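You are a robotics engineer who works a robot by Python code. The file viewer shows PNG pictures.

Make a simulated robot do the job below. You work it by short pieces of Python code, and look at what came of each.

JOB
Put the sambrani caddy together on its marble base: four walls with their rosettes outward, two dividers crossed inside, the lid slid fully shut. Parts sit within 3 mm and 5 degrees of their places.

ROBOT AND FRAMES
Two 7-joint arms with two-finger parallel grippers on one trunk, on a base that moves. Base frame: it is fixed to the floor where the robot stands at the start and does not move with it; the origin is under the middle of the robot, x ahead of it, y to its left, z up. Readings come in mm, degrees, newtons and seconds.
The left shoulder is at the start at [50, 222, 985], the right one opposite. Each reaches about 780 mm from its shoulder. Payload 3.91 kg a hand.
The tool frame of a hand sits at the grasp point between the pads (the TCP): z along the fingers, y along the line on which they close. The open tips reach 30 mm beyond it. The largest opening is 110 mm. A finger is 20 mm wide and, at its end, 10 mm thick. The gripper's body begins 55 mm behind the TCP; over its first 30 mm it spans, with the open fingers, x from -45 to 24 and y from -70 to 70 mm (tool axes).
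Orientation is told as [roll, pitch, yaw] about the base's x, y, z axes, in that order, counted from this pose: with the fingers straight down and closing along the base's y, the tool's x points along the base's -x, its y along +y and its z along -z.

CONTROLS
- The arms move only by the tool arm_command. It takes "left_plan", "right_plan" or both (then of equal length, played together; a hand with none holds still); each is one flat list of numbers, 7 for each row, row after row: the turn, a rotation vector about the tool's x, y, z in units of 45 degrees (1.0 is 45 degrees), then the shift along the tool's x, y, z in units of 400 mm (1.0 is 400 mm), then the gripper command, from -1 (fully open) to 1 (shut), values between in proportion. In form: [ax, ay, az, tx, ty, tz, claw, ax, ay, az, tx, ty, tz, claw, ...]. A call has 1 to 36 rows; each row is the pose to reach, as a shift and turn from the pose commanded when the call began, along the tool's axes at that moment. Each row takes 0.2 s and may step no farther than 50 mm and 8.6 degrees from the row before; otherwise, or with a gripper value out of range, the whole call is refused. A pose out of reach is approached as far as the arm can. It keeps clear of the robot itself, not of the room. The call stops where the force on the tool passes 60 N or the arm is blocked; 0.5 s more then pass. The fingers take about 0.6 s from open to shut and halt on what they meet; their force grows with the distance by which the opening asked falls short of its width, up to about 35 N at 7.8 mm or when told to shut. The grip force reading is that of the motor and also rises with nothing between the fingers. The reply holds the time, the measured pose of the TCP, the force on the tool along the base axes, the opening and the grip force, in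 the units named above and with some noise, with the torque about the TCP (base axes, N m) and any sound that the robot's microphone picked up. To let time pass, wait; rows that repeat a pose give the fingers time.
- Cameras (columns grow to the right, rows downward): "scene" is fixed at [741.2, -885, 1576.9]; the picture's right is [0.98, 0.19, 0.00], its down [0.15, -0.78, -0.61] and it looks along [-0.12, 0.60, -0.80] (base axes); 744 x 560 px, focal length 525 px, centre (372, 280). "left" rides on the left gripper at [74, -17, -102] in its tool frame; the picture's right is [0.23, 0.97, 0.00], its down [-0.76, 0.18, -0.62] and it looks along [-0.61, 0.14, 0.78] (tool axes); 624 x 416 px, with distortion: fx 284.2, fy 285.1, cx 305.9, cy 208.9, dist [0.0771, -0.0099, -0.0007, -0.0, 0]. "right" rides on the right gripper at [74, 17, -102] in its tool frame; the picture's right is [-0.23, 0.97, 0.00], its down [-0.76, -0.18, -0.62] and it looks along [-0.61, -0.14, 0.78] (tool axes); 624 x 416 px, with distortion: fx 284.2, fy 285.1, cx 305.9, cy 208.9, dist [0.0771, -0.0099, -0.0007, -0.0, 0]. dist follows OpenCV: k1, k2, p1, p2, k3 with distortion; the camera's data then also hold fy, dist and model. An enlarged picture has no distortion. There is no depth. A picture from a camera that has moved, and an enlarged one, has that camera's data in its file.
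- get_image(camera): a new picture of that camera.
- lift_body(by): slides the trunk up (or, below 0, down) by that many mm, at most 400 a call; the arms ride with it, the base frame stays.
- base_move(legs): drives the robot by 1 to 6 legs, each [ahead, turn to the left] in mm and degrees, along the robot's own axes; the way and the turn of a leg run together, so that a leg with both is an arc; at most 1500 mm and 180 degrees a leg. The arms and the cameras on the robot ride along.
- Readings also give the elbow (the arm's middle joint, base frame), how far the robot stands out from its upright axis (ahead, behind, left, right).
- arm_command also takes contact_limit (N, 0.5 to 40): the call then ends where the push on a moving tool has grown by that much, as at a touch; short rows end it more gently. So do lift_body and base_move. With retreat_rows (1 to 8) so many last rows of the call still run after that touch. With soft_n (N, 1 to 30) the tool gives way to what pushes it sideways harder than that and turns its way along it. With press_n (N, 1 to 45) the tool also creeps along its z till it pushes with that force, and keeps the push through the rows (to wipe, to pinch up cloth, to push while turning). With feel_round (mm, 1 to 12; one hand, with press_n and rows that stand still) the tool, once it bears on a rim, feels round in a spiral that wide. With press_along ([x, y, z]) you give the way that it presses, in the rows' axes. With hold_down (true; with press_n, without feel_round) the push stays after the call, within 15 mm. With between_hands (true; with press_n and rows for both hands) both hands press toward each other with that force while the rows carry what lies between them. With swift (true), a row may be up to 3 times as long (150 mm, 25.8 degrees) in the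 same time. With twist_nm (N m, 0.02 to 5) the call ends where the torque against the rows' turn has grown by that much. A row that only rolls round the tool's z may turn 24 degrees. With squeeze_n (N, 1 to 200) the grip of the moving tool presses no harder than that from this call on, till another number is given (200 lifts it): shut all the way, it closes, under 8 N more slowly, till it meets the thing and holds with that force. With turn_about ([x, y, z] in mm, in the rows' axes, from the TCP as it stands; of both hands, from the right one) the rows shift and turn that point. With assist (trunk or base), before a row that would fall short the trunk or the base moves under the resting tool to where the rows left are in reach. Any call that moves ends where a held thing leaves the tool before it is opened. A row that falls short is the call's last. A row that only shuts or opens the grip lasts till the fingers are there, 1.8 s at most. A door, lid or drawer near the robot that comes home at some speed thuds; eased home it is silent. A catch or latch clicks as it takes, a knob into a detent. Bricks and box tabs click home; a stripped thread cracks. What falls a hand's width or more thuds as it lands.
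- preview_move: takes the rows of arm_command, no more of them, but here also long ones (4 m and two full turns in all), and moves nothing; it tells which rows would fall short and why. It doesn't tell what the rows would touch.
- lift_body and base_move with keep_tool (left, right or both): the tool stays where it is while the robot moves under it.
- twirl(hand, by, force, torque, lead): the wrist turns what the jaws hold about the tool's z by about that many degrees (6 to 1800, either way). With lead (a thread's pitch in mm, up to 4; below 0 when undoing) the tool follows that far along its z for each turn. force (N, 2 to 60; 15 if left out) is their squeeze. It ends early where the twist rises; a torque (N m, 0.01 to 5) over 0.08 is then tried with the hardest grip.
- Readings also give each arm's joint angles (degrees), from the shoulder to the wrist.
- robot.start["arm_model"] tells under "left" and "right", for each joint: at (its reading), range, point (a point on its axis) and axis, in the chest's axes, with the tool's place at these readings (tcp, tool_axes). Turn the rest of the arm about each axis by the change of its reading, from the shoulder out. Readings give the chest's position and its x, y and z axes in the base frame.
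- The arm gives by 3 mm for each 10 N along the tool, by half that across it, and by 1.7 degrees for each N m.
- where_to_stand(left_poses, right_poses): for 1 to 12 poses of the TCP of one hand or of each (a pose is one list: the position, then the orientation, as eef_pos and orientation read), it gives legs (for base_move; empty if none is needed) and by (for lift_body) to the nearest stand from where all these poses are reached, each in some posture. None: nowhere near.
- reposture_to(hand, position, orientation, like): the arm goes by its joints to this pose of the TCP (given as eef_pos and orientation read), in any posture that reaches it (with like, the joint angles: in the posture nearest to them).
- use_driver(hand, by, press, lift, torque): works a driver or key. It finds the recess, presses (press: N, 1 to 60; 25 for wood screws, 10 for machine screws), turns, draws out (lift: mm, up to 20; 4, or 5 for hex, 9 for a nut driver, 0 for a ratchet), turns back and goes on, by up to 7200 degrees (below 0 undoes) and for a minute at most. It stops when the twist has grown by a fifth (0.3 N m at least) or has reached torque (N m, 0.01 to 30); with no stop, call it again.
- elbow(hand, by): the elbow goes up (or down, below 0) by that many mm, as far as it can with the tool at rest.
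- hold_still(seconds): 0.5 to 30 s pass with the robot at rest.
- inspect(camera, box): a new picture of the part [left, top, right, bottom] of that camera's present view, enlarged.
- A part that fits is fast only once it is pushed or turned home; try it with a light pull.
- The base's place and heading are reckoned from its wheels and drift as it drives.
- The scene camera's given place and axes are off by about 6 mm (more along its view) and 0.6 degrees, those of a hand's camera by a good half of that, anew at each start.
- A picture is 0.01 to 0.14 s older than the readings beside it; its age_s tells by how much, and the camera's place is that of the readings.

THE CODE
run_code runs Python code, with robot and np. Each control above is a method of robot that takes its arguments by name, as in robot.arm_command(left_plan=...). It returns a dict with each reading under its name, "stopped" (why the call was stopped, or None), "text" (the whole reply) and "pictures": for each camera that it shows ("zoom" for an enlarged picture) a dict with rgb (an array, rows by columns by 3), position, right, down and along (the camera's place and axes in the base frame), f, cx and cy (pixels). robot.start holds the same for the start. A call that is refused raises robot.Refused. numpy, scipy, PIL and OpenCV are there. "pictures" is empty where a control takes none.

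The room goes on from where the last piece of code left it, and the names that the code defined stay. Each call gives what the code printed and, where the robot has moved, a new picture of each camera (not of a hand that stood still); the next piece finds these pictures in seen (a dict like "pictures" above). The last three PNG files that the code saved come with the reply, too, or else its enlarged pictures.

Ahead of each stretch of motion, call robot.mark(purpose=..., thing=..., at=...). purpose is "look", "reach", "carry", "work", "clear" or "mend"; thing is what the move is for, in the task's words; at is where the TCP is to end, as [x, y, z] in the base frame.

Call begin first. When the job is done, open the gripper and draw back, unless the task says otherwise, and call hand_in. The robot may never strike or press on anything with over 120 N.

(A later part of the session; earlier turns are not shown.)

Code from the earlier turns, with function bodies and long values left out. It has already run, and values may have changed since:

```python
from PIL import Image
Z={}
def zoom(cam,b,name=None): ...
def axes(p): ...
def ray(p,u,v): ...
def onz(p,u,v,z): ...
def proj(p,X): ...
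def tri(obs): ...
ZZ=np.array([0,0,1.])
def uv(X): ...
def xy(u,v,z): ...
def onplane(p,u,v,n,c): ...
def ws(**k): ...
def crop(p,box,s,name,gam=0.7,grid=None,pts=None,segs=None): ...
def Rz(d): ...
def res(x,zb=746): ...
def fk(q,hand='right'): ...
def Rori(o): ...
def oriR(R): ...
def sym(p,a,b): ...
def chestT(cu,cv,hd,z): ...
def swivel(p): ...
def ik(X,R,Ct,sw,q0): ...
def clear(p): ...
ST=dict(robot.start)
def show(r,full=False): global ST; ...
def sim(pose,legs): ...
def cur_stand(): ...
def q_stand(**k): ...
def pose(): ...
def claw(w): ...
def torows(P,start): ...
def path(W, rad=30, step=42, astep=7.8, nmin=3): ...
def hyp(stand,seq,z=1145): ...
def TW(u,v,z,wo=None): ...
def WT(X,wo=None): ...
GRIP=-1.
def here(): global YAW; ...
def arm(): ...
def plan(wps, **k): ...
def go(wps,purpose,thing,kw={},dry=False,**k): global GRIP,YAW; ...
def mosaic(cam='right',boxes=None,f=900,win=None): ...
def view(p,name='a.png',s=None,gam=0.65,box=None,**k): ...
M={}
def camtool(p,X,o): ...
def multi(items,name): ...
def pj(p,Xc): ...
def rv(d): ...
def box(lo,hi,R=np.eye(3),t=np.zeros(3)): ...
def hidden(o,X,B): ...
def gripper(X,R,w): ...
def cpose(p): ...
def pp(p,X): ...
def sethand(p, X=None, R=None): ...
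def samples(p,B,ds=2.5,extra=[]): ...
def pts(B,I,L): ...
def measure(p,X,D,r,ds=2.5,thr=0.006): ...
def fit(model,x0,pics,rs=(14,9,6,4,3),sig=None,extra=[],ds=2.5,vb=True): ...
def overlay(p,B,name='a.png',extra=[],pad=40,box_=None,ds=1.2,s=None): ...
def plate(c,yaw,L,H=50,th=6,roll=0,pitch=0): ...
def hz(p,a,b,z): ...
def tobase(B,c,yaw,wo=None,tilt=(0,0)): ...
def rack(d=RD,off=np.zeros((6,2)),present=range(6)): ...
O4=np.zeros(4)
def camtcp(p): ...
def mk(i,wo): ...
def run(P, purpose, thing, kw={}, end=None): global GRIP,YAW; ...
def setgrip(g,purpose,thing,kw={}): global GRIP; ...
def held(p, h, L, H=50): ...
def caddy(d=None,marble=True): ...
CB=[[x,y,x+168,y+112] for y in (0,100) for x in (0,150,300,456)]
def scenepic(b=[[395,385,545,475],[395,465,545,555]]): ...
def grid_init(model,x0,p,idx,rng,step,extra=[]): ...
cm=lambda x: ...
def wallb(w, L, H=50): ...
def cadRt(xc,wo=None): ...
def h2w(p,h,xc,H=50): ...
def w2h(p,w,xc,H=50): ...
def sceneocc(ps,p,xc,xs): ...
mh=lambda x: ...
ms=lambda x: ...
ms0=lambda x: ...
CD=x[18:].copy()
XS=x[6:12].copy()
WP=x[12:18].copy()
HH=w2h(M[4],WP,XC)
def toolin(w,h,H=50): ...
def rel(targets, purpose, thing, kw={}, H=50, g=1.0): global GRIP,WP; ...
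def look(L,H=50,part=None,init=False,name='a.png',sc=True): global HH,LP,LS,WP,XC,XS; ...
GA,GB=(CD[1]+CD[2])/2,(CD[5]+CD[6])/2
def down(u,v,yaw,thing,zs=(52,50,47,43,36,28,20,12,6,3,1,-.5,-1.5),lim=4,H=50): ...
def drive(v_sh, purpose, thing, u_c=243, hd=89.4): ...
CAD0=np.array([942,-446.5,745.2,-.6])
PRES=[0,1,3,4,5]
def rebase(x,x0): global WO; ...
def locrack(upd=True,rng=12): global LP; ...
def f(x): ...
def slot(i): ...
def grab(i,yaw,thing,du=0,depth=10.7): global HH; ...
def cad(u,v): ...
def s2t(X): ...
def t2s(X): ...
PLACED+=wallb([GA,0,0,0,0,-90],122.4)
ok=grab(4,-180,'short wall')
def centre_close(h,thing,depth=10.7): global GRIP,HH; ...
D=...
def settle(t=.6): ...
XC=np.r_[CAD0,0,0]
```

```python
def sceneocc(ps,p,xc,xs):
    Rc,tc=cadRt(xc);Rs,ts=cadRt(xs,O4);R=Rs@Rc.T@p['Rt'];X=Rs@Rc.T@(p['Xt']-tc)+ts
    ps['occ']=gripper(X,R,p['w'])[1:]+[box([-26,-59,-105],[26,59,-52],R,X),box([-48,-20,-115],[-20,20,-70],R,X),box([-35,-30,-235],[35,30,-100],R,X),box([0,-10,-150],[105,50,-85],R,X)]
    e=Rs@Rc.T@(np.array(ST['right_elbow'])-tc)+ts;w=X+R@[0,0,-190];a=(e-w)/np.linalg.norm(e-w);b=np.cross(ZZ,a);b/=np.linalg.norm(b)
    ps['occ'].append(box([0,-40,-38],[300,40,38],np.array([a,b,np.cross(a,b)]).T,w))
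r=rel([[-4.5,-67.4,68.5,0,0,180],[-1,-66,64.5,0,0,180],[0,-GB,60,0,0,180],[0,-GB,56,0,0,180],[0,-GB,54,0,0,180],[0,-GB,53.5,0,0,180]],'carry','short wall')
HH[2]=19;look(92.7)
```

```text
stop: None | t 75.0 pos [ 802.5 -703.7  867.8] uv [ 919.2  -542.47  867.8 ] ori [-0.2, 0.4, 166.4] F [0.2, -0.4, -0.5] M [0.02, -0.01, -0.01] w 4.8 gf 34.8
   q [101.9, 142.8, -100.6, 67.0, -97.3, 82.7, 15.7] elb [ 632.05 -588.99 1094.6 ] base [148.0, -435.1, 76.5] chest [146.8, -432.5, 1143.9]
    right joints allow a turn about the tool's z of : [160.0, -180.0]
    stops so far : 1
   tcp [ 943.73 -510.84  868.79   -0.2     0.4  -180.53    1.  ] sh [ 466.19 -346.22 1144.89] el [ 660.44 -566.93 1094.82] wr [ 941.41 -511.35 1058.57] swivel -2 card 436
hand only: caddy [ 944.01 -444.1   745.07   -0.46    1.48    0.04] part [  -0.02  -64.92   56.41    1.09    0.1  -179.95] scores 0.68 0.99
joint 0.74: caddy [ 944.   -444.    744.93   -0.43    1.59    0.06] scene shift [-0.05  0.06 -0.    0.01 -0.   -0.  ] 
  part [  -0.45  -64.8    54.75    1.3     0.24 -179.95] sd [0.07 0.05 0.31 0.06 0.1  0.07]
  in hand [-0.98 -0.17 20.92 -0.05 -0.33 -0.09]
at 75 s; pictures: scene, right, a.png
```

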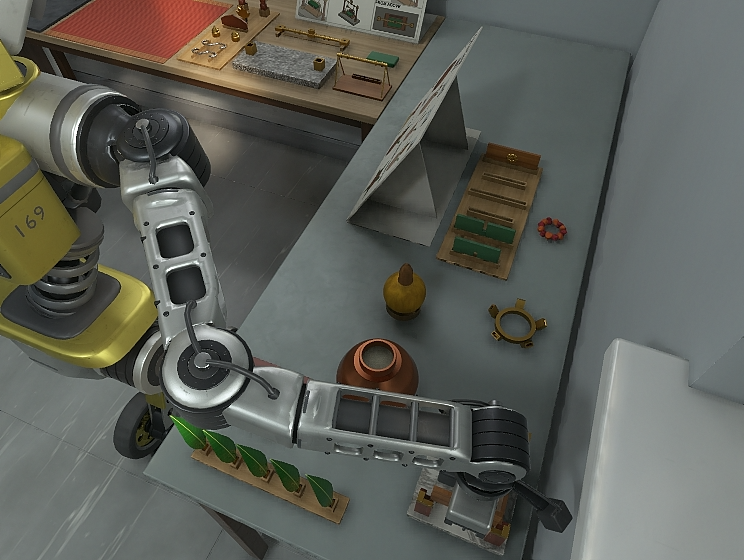

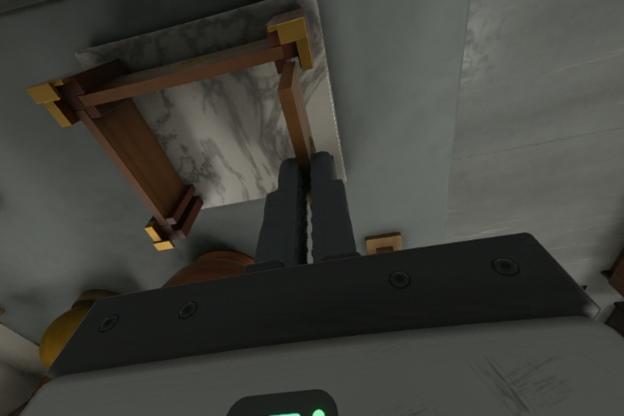

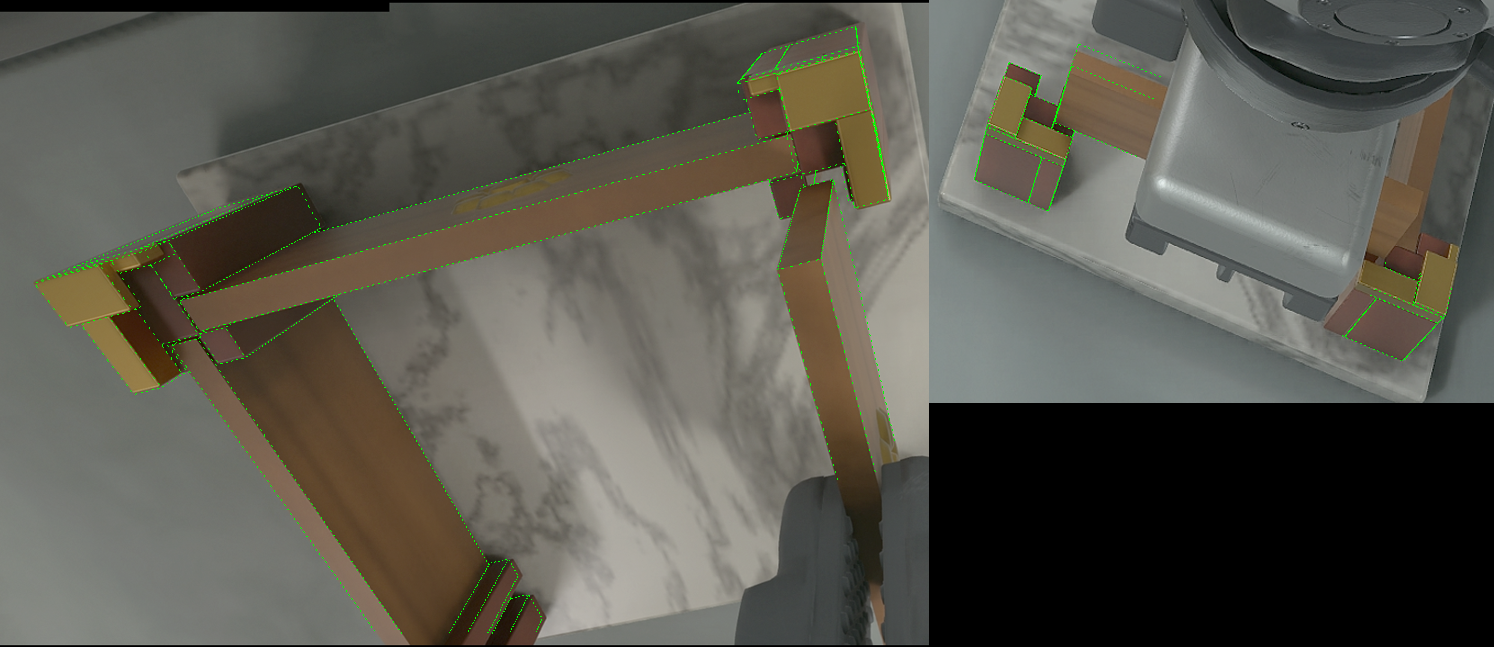

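```python
def look(L,H=50,part=None,init=False,name='a.png',new=True,hz_=None):
    global XC,WP,HH,XS,LP,LS
    part=part or (lambda w:wallb(w,L,H))
    if new: LP=sethand(mosaic(boxes=CB,f=1000));LS=scenepic()
    p,ps=LP,LS
    if hz_ is not None: HH[2]=hz_
    hb=held(p,HH,L,H)
    cm=lambda x:tobase(caddy(),x[:3],x[3],None,x[4:6])
    occ0=gripper(p['Xt'],p['Rt'],p['w']);xc=np.r_[XC[:4],-.03,.1]
    setocc=lambda xc:p.update(occ=occ0+tobase([(R,c,h+.3) for R,c,h in PLACED],xc[:3]-[0,0,.6],xc[3],None,xc[4:6]))
    setocc(xc)
    xc=grid_init(cm,xc,p,(0,1,2,3),*(((10,10,4,1.5),(1,1,2,.5)) if init else ((3,3,3,0),(.5,.5,1,1))),hb);setocc(xc)
    xc=fit(cm,xc,[p],rs=(7,5,3),extra=hb,vb=False,sig=[100]*4+[.003]*2)
    xc=fit(cm,xc,[p],rs=(3,2.5),extra=hb,vb=False,sig=[100]*4+[.06]*2);s1=fit.score;setocc(xc)
    h=fit(lambda h:held(p,h,L,H),HH,[p],rs=(6,4,3),sig=[1,1,.02,1,1,1],extra=cm(xc),vb=False);s2=fit.score
    w=h2w(p,h,xc,H);print('hand only: caddy',xc,'part',w,'scores %.2f %.2f'%(s1,s2))
    mh=lambda x:tobase(caddy()+part(x[12:18]),x[:3],x[3],None,x[4:6])
    ms=lambda x:tobase(caddy()+part(x[12:18]),x[6:9],x[9],O4,x[10:12])
    sceneocc(ps,p,xc,XS);ps['occ']+=tobase([(R,c,h+.3) for R,c,h in PLACED],XS[:3]-[0,0,.6],XS[3],O4,XS[4:6])
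    x=fit([mh,ms],np.r_[xc,XS,w],[p,ps],rs=(4,3,2.5,2),ds=2,sig=[100]*4+[.06]*2+[.1,.1,.02,.05,.01,.01]+[1,1,.3,1,1,1],vb=False)
    print('joint %.2f: caddy'%fit.score,x[:6],'scene shift',x[6:12]-XS,'\n  part',x[12:],'sd',fit.sd[12:])
    XC,WP=x[:6].copy(),x[12:].copy();HH=w2h(p,WP,XC,H);print('  in hand',HH)
    a=overlay(p,mh(x),name,s=.9);b=overlay(ps,ms(x),name,s=1.1)
    I=Image.new('RGB',(a.width+b.width,max(a.height,b.height)));I.paste(a,(0,0));I.paste(b,(a.width,0));I.save(name)
HH=np.array([-.4,.1,19,0,-.4,-.08]);XC=np.array([944,-445.6,746.2,-.4,0,0])
look(92.7,new=False)
```

```text
hand only: caddy [ 944.21 -445.88  747.13   -0.34   -0.02    0.13] part [ -0.46 -64.59  52.63  -0.41   0.2  179.92] scores 0.65 0.99
joint 0.81: caddy [ 944.36 -446.12  747.44   -0.35   -0.12    0.07] scene shift [-0.05  0.09 -0.    0.01 -0.   -0.  ] 
  part [ -0.56 -64.43  52.43  -0.55   0.09 179.91] sd [0.07 0.05 0.22 0.06 0.09 0.06]
  in hand [-0.46  0.07 18.78  0.09 -0.48 -0.03]
at 75 s; pictures: a.png
```

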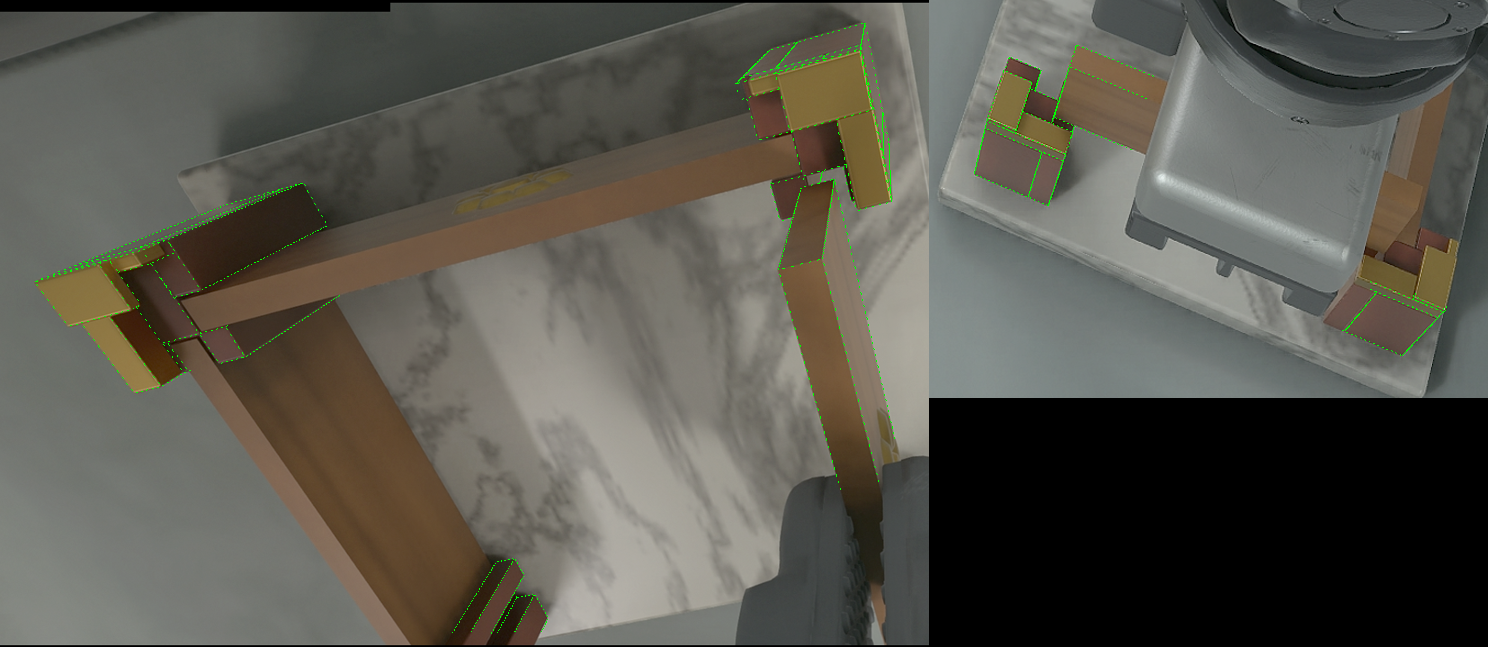

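```python
M[5]=LP
sethand(M[4],M[4]['Xt'])
mA=lambda x:tobase(caddy(np.r_[x[18],CD[1],x[19:]]),x[:3],x[3],M[4]['wo'],x[4:6])
mB=lambda x:tobase(caddy(np.r_[x[18],CD[1],x[19:]]),x[6:9],x[9],None,x[10:12])
mS=lambda x:tobase(caddy(np.r_[x[18],CD[1],x[19:]]),x[12:15],x[15],O4,x[16:18])
M[4]['occ']+=held(M[4],np.array([.5,0,19,0,0,0]),94)
xa=fit(lambda x:tobase(caddy(),x[:3],x[3],M[4]['wo'],x[4:6]),[941.5,-446.1,746.7,-.48,-.05,.05],[M[4]],rs=(6,4,3))
for t0 in (0,.5,1,1.5):
    xb=fit(lambda x:tobase(caddy(),x[:3],x[3],None,x[4:6]),[944.2,-445.9+1.2*t0,747.1-1.4*t0,-.36,t0,.1],[LP],rs=(6,4,3))
x=fit([mA,mB,mS,mS],np.r_[xa,XC,XS,CD[0],CD[2:]],[M[4],LP,Z['pfar'],Z['pnear']],rs=(7,5,4,3,2.5,2),ds=2)
overlay(LP,mB(x),'a.png');overlay(LP,mB(x),'b.png',box_=(900,20,1130,260))
```

```text
fit [ 941.81 -446.15  746.24   -0.49   -0.02    0.07] n 561 inl 0.79 rms 0.66
fit [ 943.83 -444.48  745.7    -0.45    1.15    0.35] n 567 inl 0.59 rms 0.78
fit [ 943.79 -443.94  745.13   -0.52    1.59    0.33] n 569 inl 0.60 rms 0.76
fit [ 943.77 -443.69  744.85   -0.53    1.86    0.35] n 572 inl 0.58 rms 0.71
fit [ 943.85 -443.68  744.76   -0.53    1.87    0.26] n 573 inl 0.60 rms 0.74
fit [ 942.01 -446.    745.29   -0.44    0.13   -0.05  944.33 -444.38  743.98
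   -0.46    1.34   -0.16  941.12 -449.13  757.     -0.46    0.37   -0.14
   40.95   54.26   63.7    55.85   61.89   69.14   76.42   51.14   58.36
   61.24   55.48   62.87   70.3    61.47] n 2783 inl 0.80 rms 0.68
at 75 s; pictures: a.png, b.png
```

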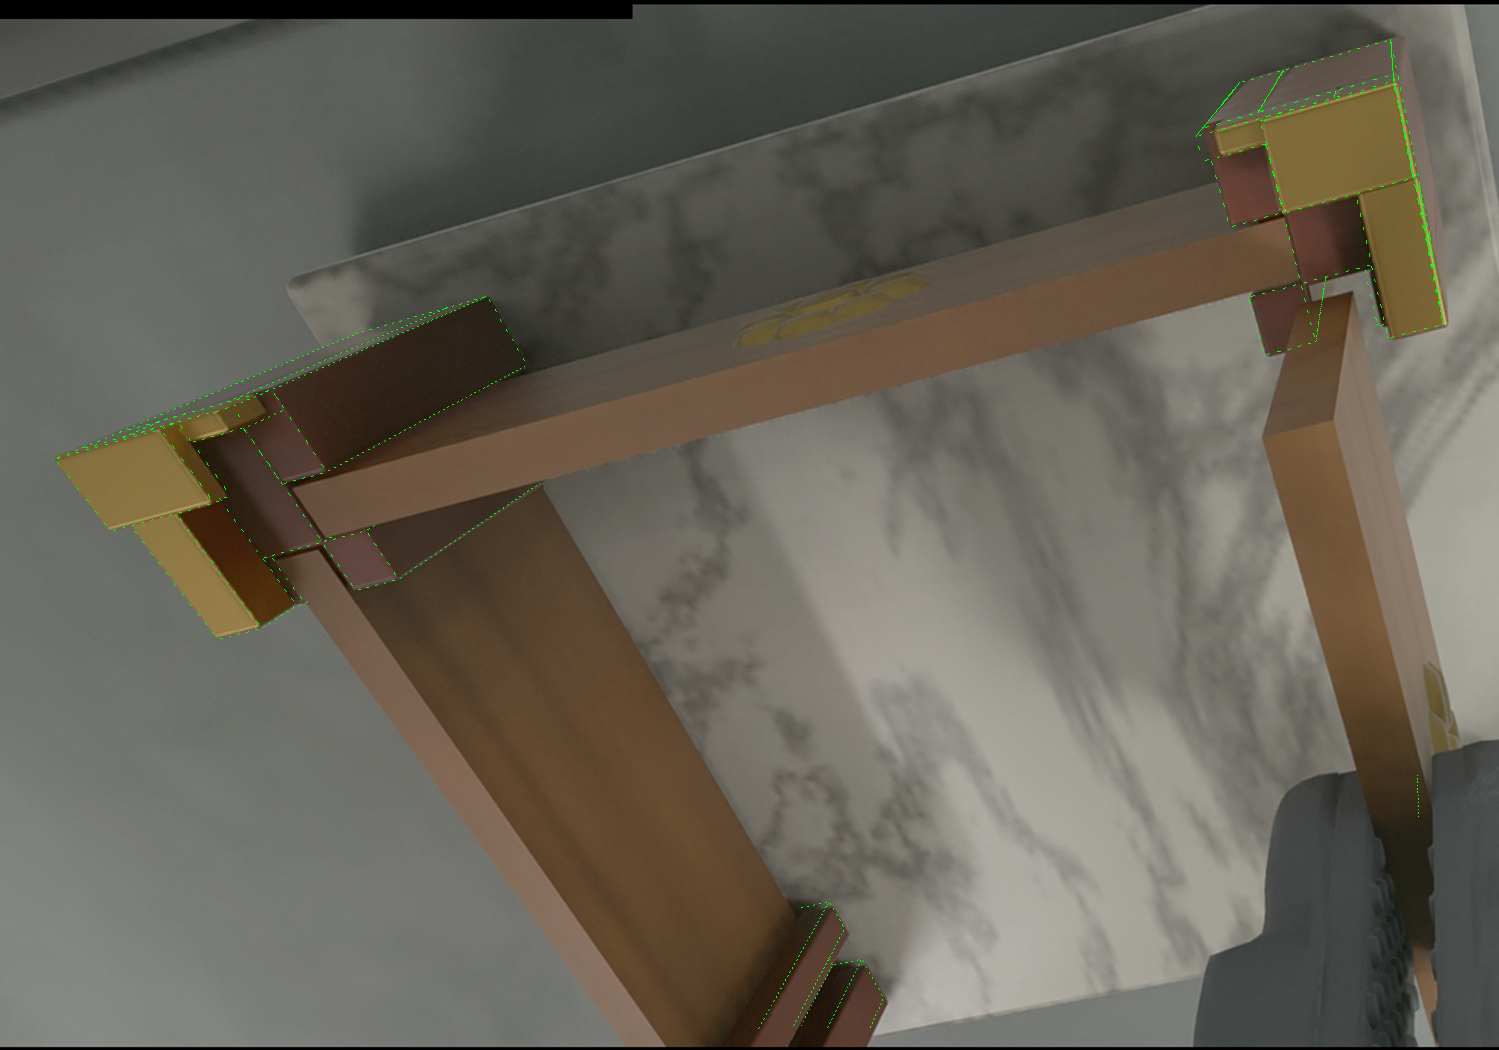

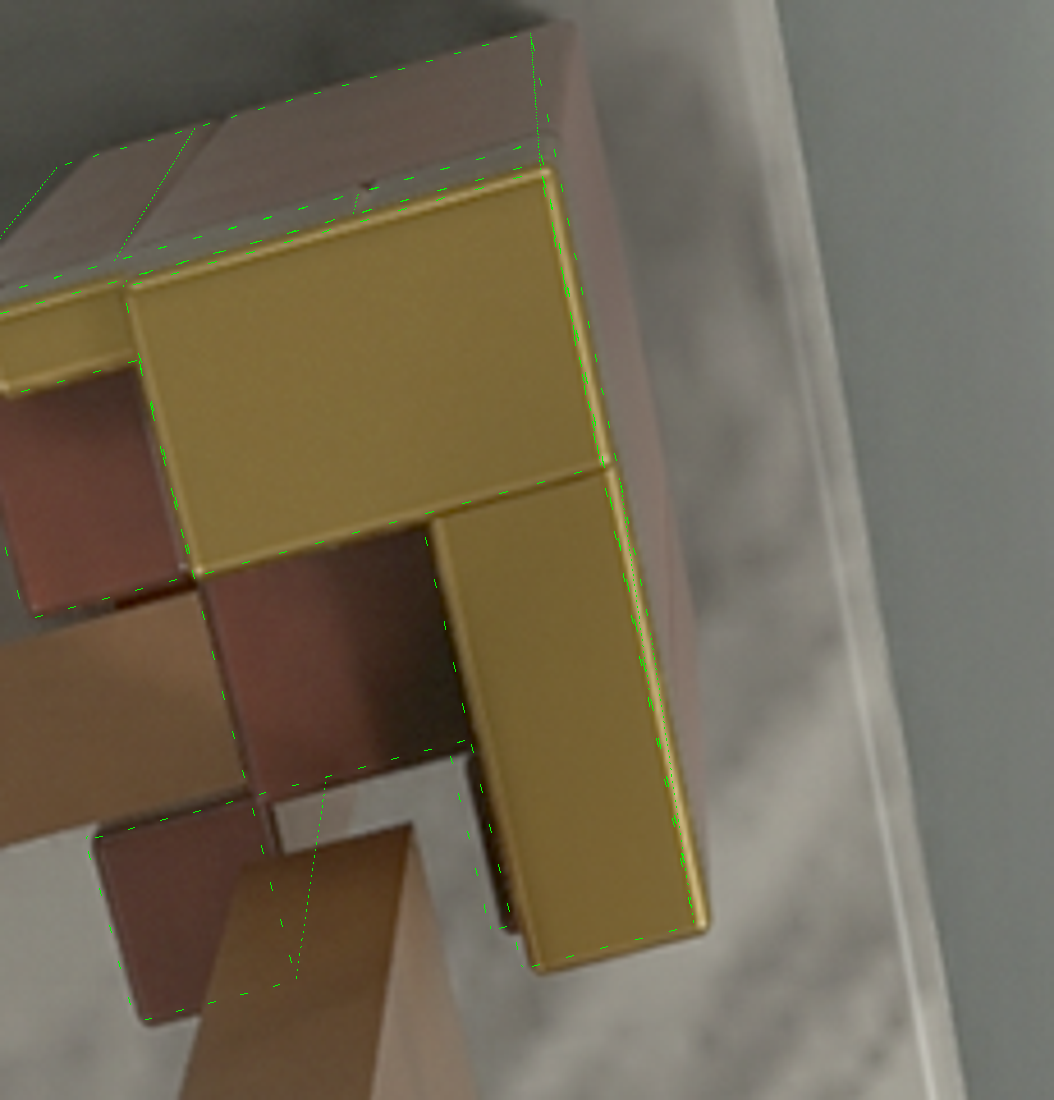

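```python
LP['occ']+=held(LP,HH,94)
for dH in (0,1,2,3):
    d=CD.copy();d[8:11]+=dH
    x0=np.r_[xa[:2],xa[2]-dH,xa[3],-.03,.05,944.3,-446,747.2-dH,-.4,-.03,.05,XS[:4],XS[4]+.2*dH,XS[5],d[0],d[2:]]
    x=fit([mA,mB,mS,mS],x0,[M[4],LP,Z['pfar'],Z['pnear']],rs=(8,6,5,4,3,2.5,2),ds=2,sig=[100]*4+[.005,.02]+[100]*4+[.005,.02]+[100]*20)
overlay(LP,mB(x),'a.png');overlay(M[4],mA(x),'b.png');overlay(Z['pfar'],mS(x),'c.png')
```

```text
fit [ 941.83 -446.18  746.32   -0.47   -0.03    0.04  944.26 -445.89  747.17
   -0.34   -0.03    0.05  941.09 -449.25  758.03   -0.47    0.09   -0.1
   40.94   54.32   63.72   55.93   61.98   69.29   76.53   49.69   56.98
   59.72   55.49   62.99   70.41   61.45] n 2705 inl 0.80 rms 0.68
fit [ 941.82 -446.18  746.32   -0.48   -0.03    0.04  944.23 -445.86  747.11
   -0.32   -0.03    0.06  941.09 -449.26  758.02   -0.47    0.06   -0.1
   40.94   54.33   63.7    55.94   61.99   69.3    76.56   49.67   56.96
   59.71   55.5    63.     70.43   61.45] n 2706 inl 0.79 rms 0.68
fit [ 941.85 -446.16  746.4    -0.48   -0.03    0.04  944.26 -445.89  747.2
   -0.33   -0.03    0.06  941.08 -449.35  758.3    -0.47    0.07   -0.1
   40.93   54.31   63.69   55.92   61.97   69.27   76.53   49.67   56.94
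   59.69   55.48   62.97   70.4    61.42] n 2707 inl 0.79 rms 0.68
fit [ 941.85 -446.16  746.39   -0.47   -0.03    0.04  944.29 -445.93  747.26
   -0.35   -0.03    0.05  941.08 -449.34  758.29   -0.47    0.09   -0.1
   40.93   54.3    63.7    55.91   61.95   69.26   76.51   49.68   56.97
   59.7    55.48   62.97   70.39   61.43] n 2705 inl 0.81 rms 0.68
at 75 s; pictures: a.png, b.png, c.png
```

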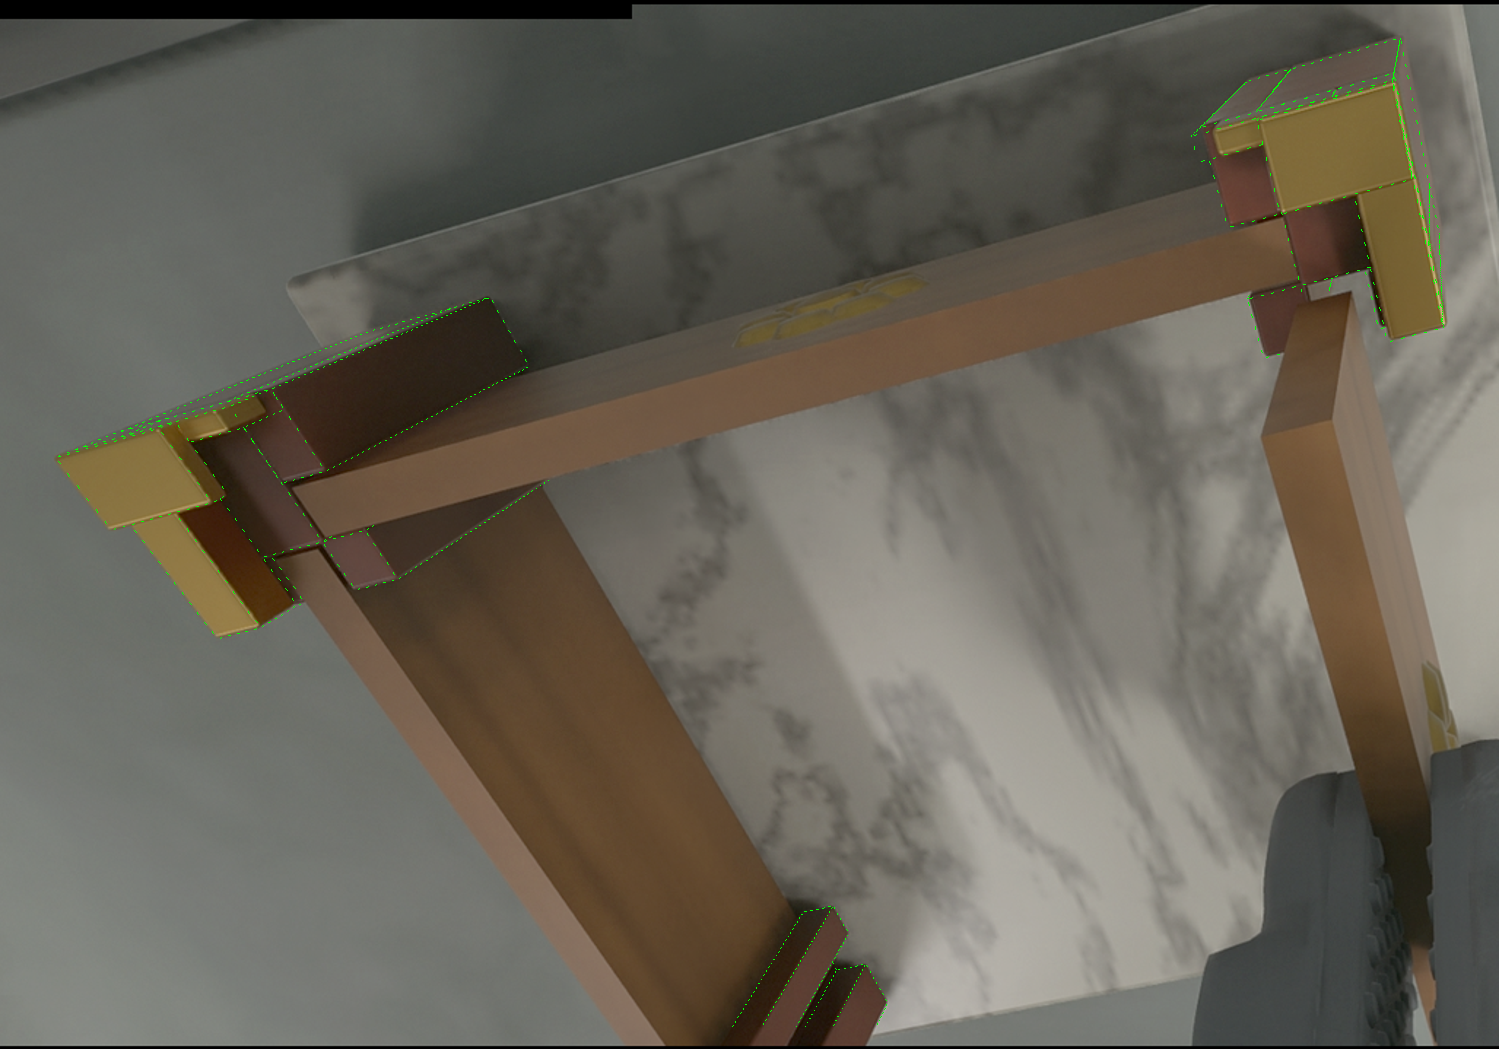

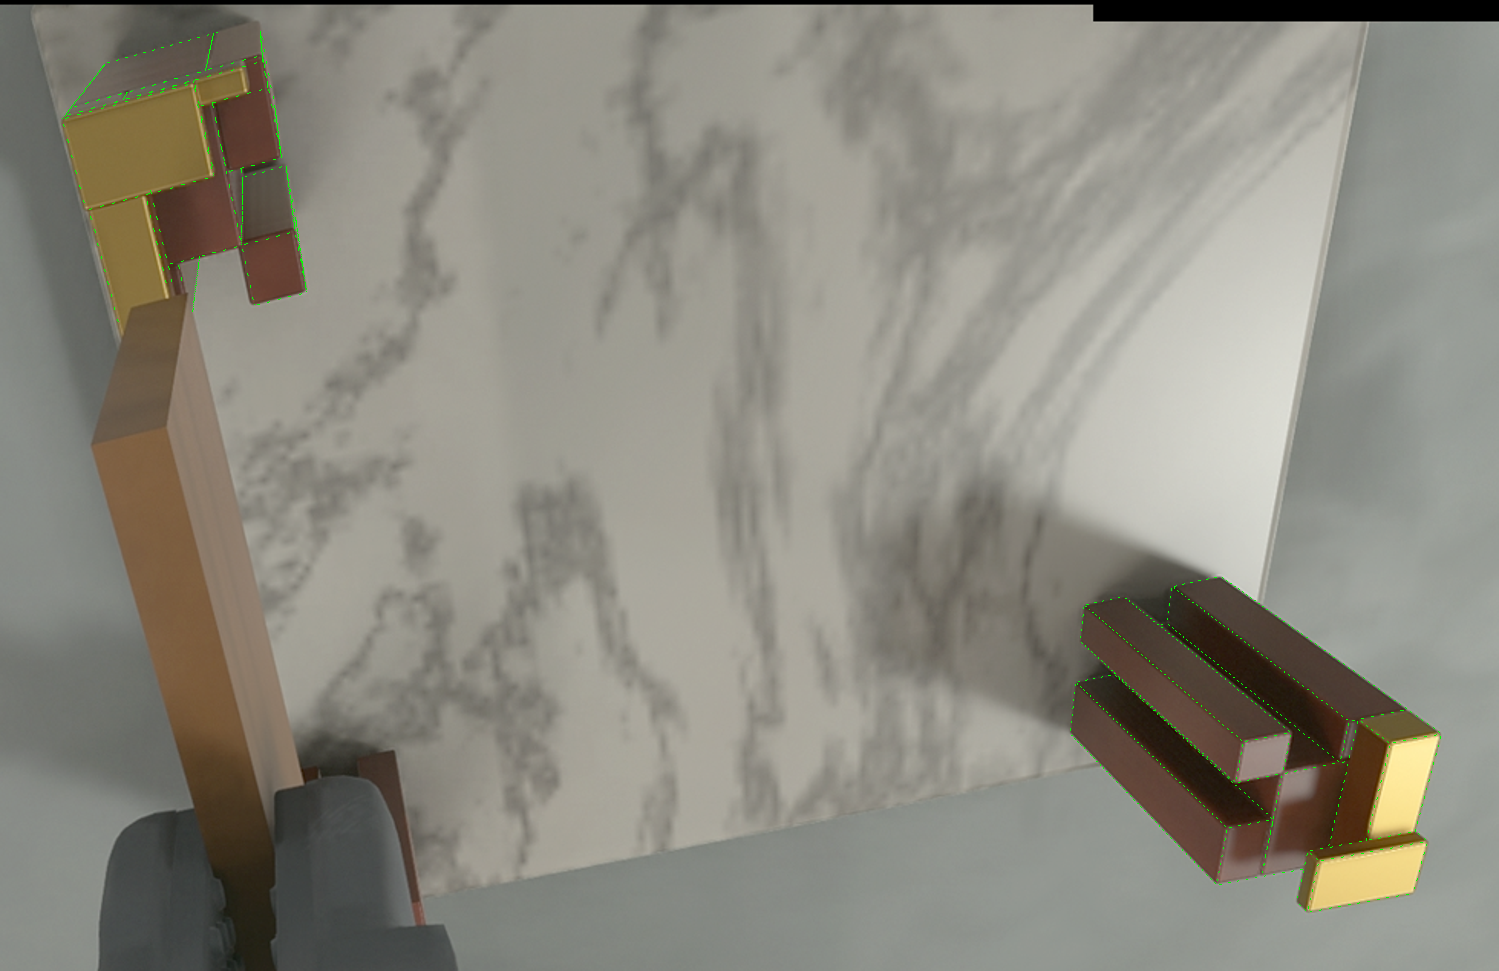

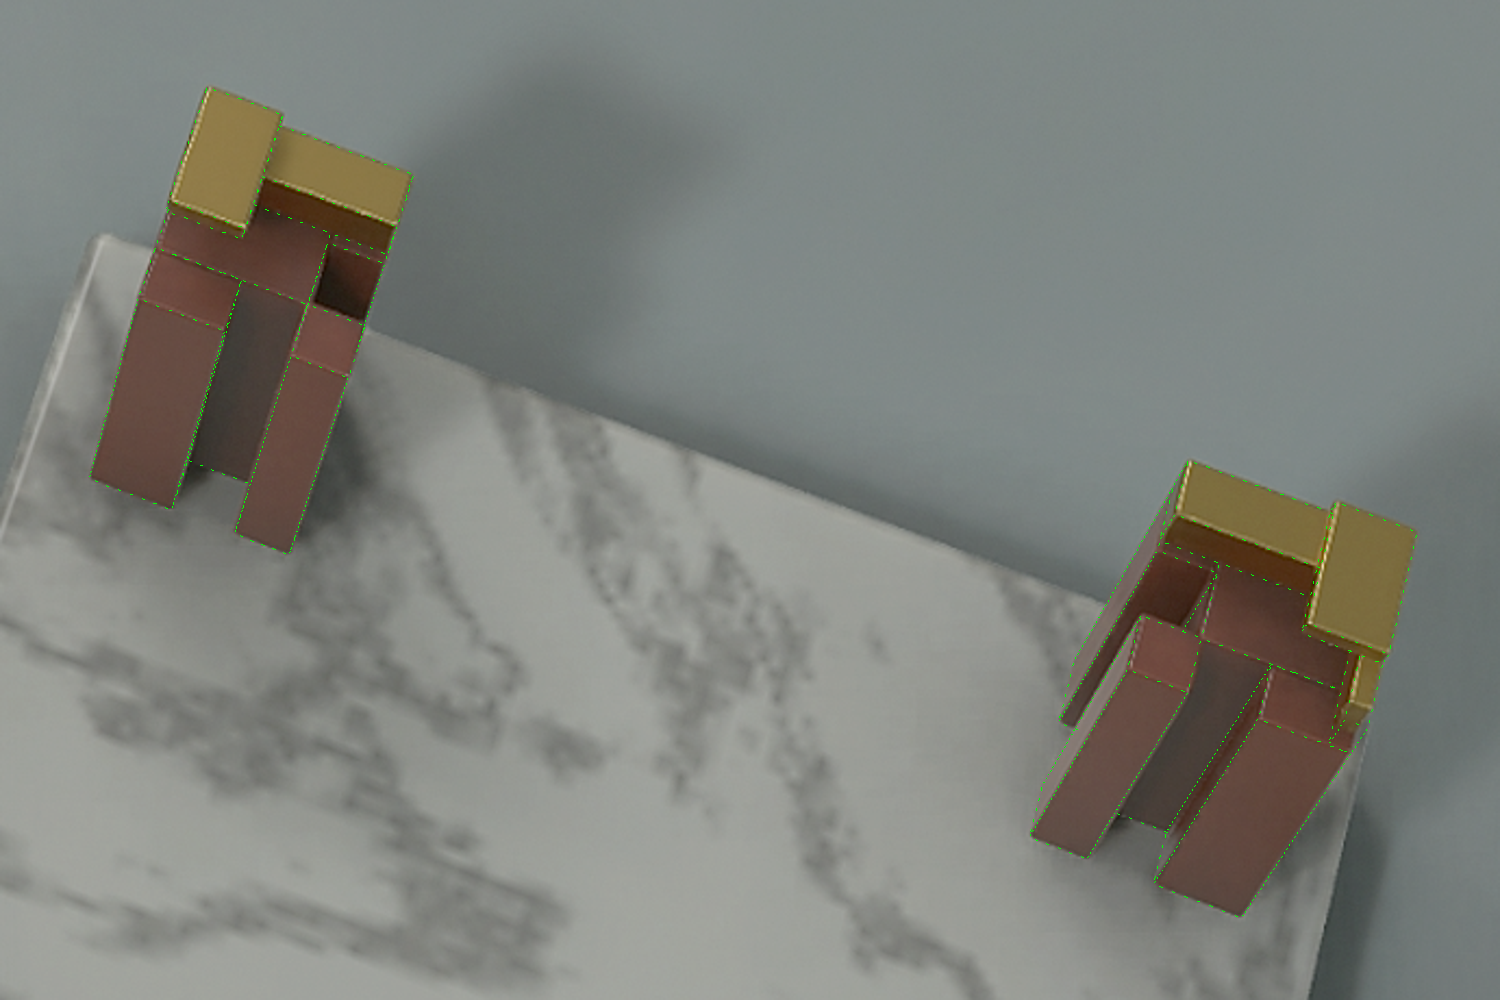

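```python
settle(.5);look(92.7,hz_=19)
```

```text
mean F [-0.15, -0.11, -0.15]
hand only: caddy [ 944.34 -446.11  747.43   -0.35   -0.16    0.07] part [ -0.63 -64.61  52.08  -0.55   0.11 179.91] scores 0.77 1.00
joint 0.86: caddy [ 944.48 -446.31  747.62   -0.35   -0.18   -0.02] scene shift [-0.04  0.09 -0.    0.   -0.   -0.  ] 
  part [ -0.7  -64.36  51.96  -0.6    0.   179.83] sd [0.07 0.05 0.22 0.05 0.09 0.06]
  in hand [-0.48  0.01 18.9   0.09 -0.48  0.04]
at 76 s; pictures: scene, a.png
```

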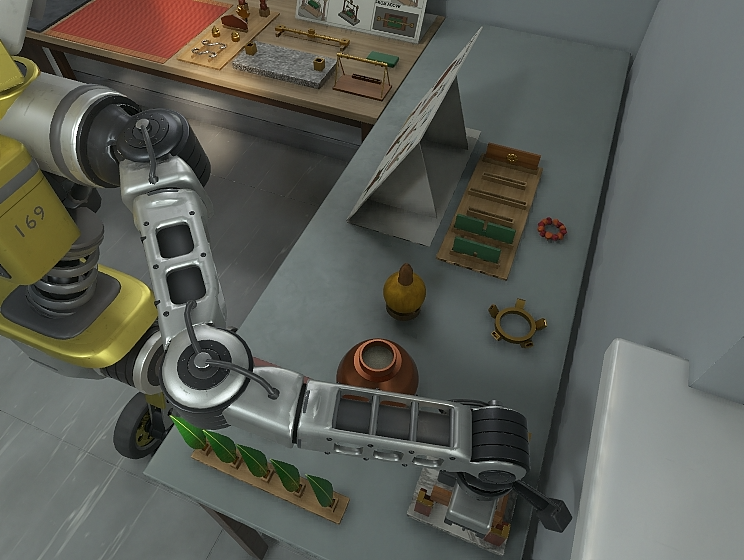

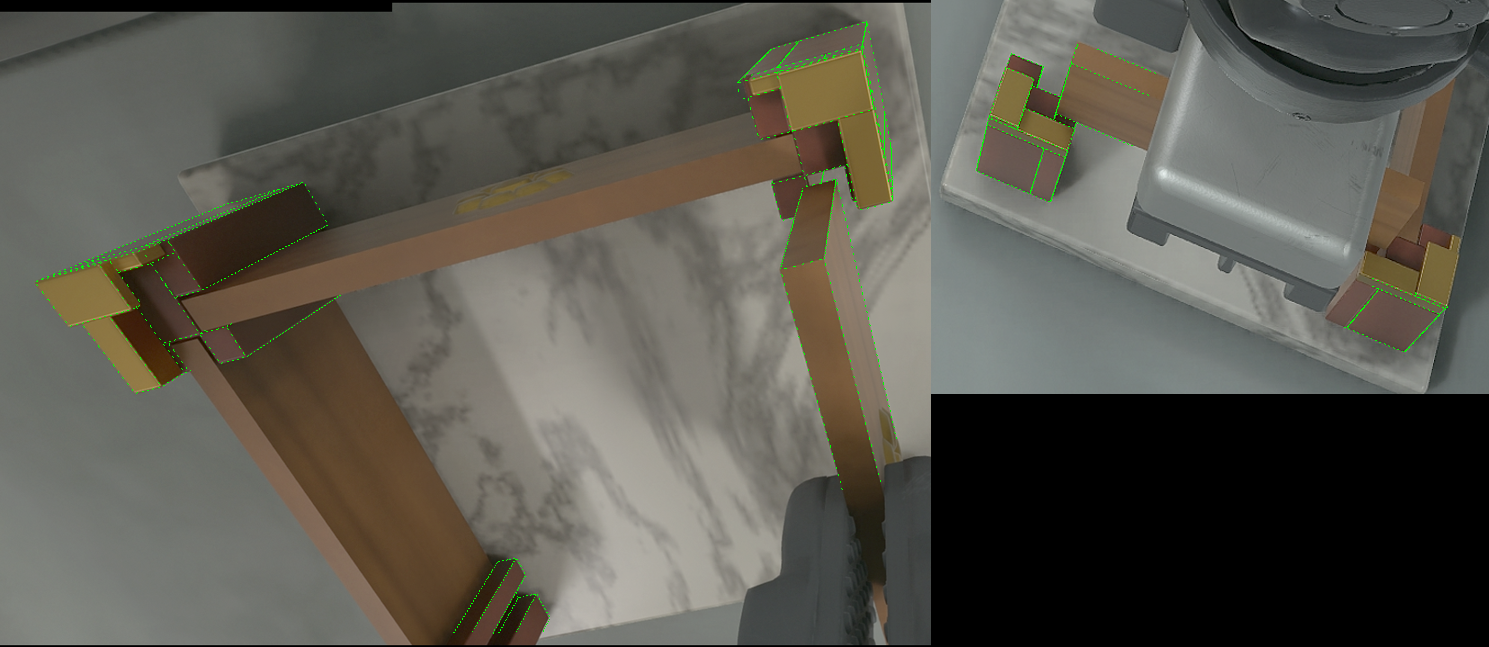

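```python
def aligned(u,v,yaw,L,tol=.42):
    dy=(WP[5]-yaw+180)%360-180;e=Rz(-yaw)@[WP[0]-u,WP[1]-v,0]
    ea,ec=abs(e[0]),abs(e[1])+abs(np.radians(dy))*L/2;print('along %.2f across at the ends %.2f'%(ea,ec));return ea<tol+.1 and ec<tol+.08
def trim(u,v,yaw,z,thing,H=50):
    t=np.array([u,v,z,0,0,WP[5]+(yaw-WP[5]+180)%360-180]);w=WP.copy()
    r=rel([w+(t-w)*f for f in (.5,.9,1)],'carry',thing,H=H);settle(.5)
trim(0,-GB,180,51.7,'short wall');look(92.7,hz_=19)
if aligned(0,-GB,180,93):
    WP[:2]=(WP[:2]+[0,-GB])/2
    r=down(0,-GB,180,'short wall',zs=(51,50,49,47,43,36,28,20,12,6,3,1,-.5,-1.5));look(92.7,hz_=19)
```

```text
stop: None | t 76.4 pos [ 803.7 -703.8  868.3] uv [ 920.4  -542.34  868.3 ] ori [0.4, 0.1, 166.9] F [0.3, -0.1, -1.1] M [-0.02, -0.03, 0.02] w 4.8 gf 34.8
   q [101.7, 142.2, -100.9, 66.4, -97.4, 82.8, 15.2] elb [ 637.03 -584.69 1097.1 ] base [148.0, -435.1, 76.5] chest [146.9, -432.5, 1143.9]
    right joints allow a turn about the tool's z of : [160.0, -180.0]
    stops so far : 1
   tcp [ 944.93 -510.67  869.29    0.4     0.1  -180.03    1.  ] sh [ 466.29 -346.2  1144.87] el [ 662.88 -565.07 1095.86] wr [ 943.69 -509.57 1058.31] swivel -2 card 436
mean F [-0.02, -0.01, -0.15]
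hand only: caddy [ 944.24 -445.12  747.94   -0.46   -0.02    0.1 ] part [   0.56  -65.66   52.32    0.17   -0.14 -179.57] scores 0.72 1.00
joint 0.82: caddy [ 944.31 -445.12  747.9    -0.44    0.05    0.04] scene shift [-0.01  0.07  0.    0.   -0.   -0.  ] 
  part [   0.46  -65.5    52.2     0.24   -0.17 -179.66] sd [0.06 0.05 0.21 0.06 0.08 0.06]
  in hand [-0.57 -0.03 19.24  0.08 -0.42  0.04]
along 0.46 across at the ends 0.39
stop: stopped in row 14 (right hand): the force on the tool changed by as much as was asked; the commanded pose now lies on the row's line, as far along as the tool got | t 81.0 pos [ 801.8 -704.6  814.9] uv [ 918.68 -543.48  814.9 ] ori [0.1, 0.7, 166.5] F [0.4, -0.5, -0.5] M [0.03, 0.04, 0.0] w 4.8 gf 35.5
   q [107.2, 141.7, -108.5, 62.5, -99.0, 76.6, 14.2] elb [ 637.67 -576.22 1072.1 ] base [148.0, -435.1, 76.5] chest [146.8, -432.5, 1143.9]
    right joints allow a turn about the tool's z of : [160.0, -180.0]
    stops so far : 1
    stopped in row 14 (right hand) : the force on the tool changed by as much as was asked; the commanded pose now lies on the row's line, as far along as the tool got
   tcp [ 943.26 -511.88  815.89    0.1     0.7  -180.43    1.  ] sh [ 466.19 -346.22 1144.89] el [ 664.24 -557.39 1073.2 ] wr [ 941.21 -510.74 1006.42] swivel -0 card 436
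part bottom about -1.1985924359154296
hand only: caddy [ 943.62 -446.6   746.18   -0.4    -0.22    0.02] part [  0.18 -65.44   0.46  -0.14   0.4  179.86] scores 0.85 0.95
joint 0.91: caddy [ 943.64 -446.65  745.97   -0.4    -0.29   -0.02] scene shift [ 0.03 -0.01  0.   -0.   -0.    0.  ] 
  part [ -0.54 -65.38   0.37  -0.24  -0.23 179.99] sd [0.32 0.06 0.26 0.07 0.34 0.1 ]
  in hand [-0.62  0.05 19.21  0.11 -0.78 -0.13]
at 81 s; pictures: scene, right, a.png
```

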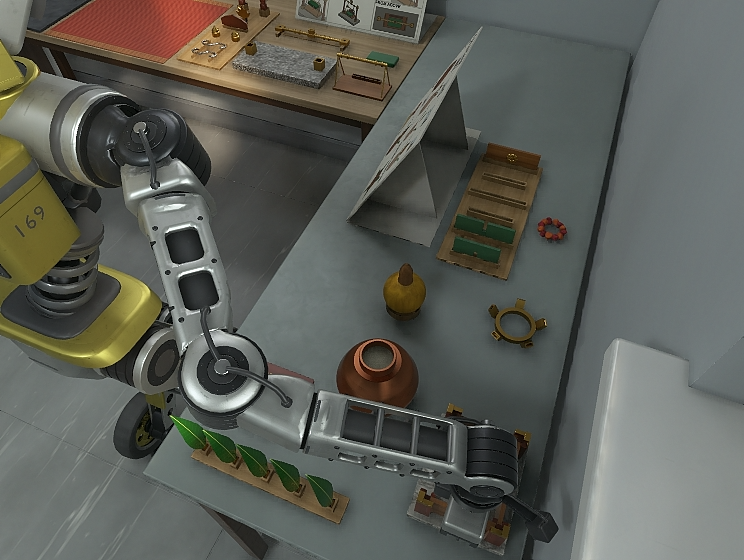

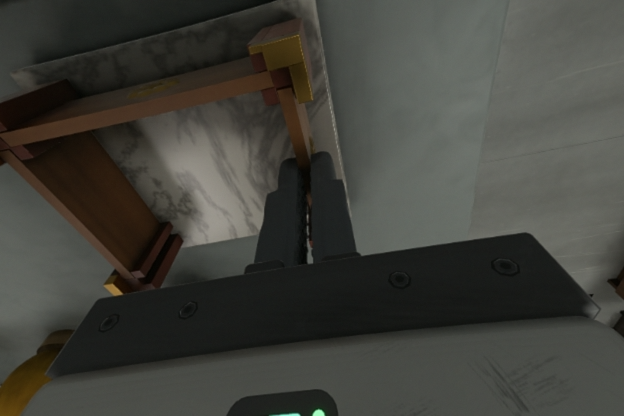

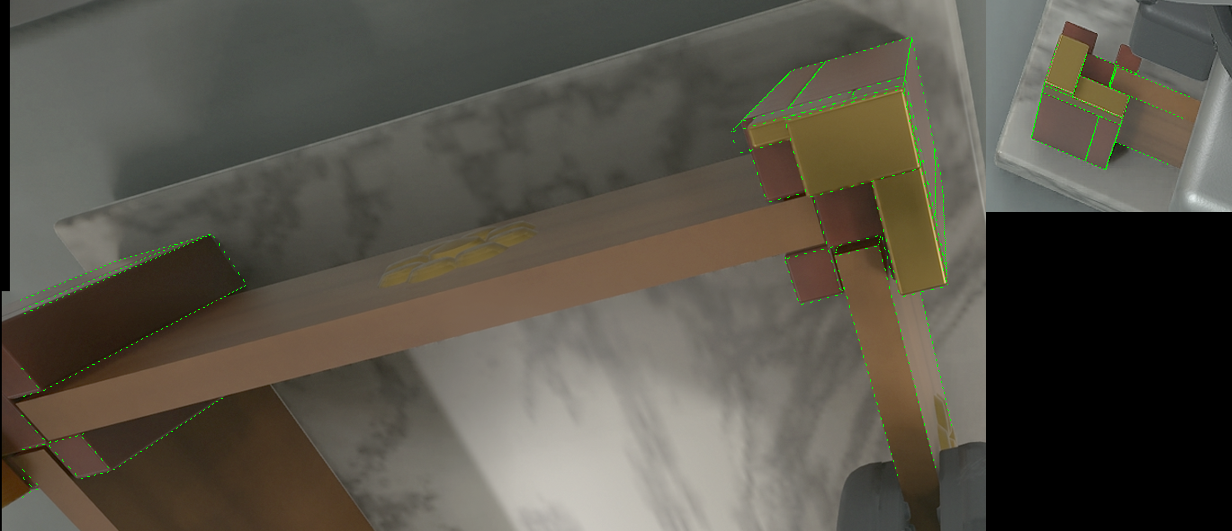

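```python
PLACED+=wallb([0,-GB,0,0,0,180],92.7)
r=setgrip(claw(26),'clear','short wall')
c=here();D=275;t=slot(5)
r=go([(c[0],c[1],876,c[5],claw(26)),(890,-250,884,-180.5,claw(36)),(t[0]-2.5,t[1]-D,860,-180.8,claw(36))],'reach','long wall',rad=[20,120])
view(scenepic(),'b.png',s=.9)
if r and not r['stopped'] and WT(ST['right_elbow'])[2]>1125:
    r=drive(WT(ST['chest position'])[1]+50+D,'reach','long wall');settle();x=locrack()
```

```text
stop: None | t 81.5 pos [ 803.1 -704.2  815.8] uv [ 919.88 -542.85  815.8 ] ori [0.1, 0.6, 166.5] F [-0.8, 0.4, -0.2] M [0.02, 0.01, -0.01] w 26.1 gf 0.0
   q [107.2, 141.8, -108.5, 62.8, -99.0, 76.6, 14.5] elb [ 637.67 -576.22 1072.1 ] base [148.0, -435.1, 76.5] chest [146.8, -432.5, 1143.9]
    left_mean force : [0.21, 0.25, -0.04]
    right_mean force : [-0.04, -0.12, 0.15]
    right joints allow a turn about the tool's z of : [160.0, -180.0]
    stops so far : 1
stop: None | t 86.1 pos [ 818.  -162.3  856.3] uv [833.91  -7.6  856.3 ] ori [0.3, 0.0, 165.8] F [-0.7, -1.0, -0.7] M [-0.01, 0.0, -0.01] w 34.9 gf 0.1
   q [97.8, 70.5, -124.5, 58.4, -72.7, 68.8, 74.5] elb [ 727.8  -255.52 1143.4 ] base [148.0, -435.1, 76.5] chest [146.6, -432.9, 1141.5]
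    right joints allow a turn about the tool's z of : [100.0, -240.0]
    stops so far : 1
   tcp [ 836.42   20.04  857.29    0.3     0.   -181.13    0.35] sh [ 466.09 -346.66 1142.49] el [ 741.79 -232.97 1146.82] wr [ 837.1    20.8  1047.49] swivel 25 card 147
from [ 243.59 -395.36 1142.49] 89.5682080079148 leg 275.0 0 ends [ 245.66 -120.37   89.57]
stop: None | t 88.3 pos [881.2  97.  856.8] uv [847.87 258.92 856.8 ] ori [0.3, 0.0, 165.8] F [0.7, 0.2, 0.1] M [0.0, -0.01, 0.02] w 34.9 gf 0.0
   q [97.8, 70.5, -124.5, 58.3, -72.7, 68.8, 74.5] elb [ 741.44   11.05 1146.3 ] base [209.7, -172.8, 76.7] chest [210.2, -172.6, 1141.8]
    stops so far : 1
   tcp [ 839.35  286.92  857.79    0.3     0.   -181.13    0.35] sh [ 469.23  -78.92 1142.77] el [ 745.04   34.51 1147.07] wr [ 841.06  288.05 1047.82] swivel 25 card 148
mean F [0.39, 0.22, -0.45]
fit [835.83 107.32 788.73  -0.76   0.06  -0.08] n 1356 inl 0.81 rms 0.44
WO [-12.85 -30.14  -2.33  -0.16]
   tcp [ 840.85  289.51  857.16    0.3     0.   -181.17    0.35] sh [ 470.45  -76.08 1141.96] el [ 746.32   37.14 1146.29] wr [ 842.51  290.62 1047.11] swivel 25 card 147
at 89 s; pictures: scene, right, left, b.png, a.png
```

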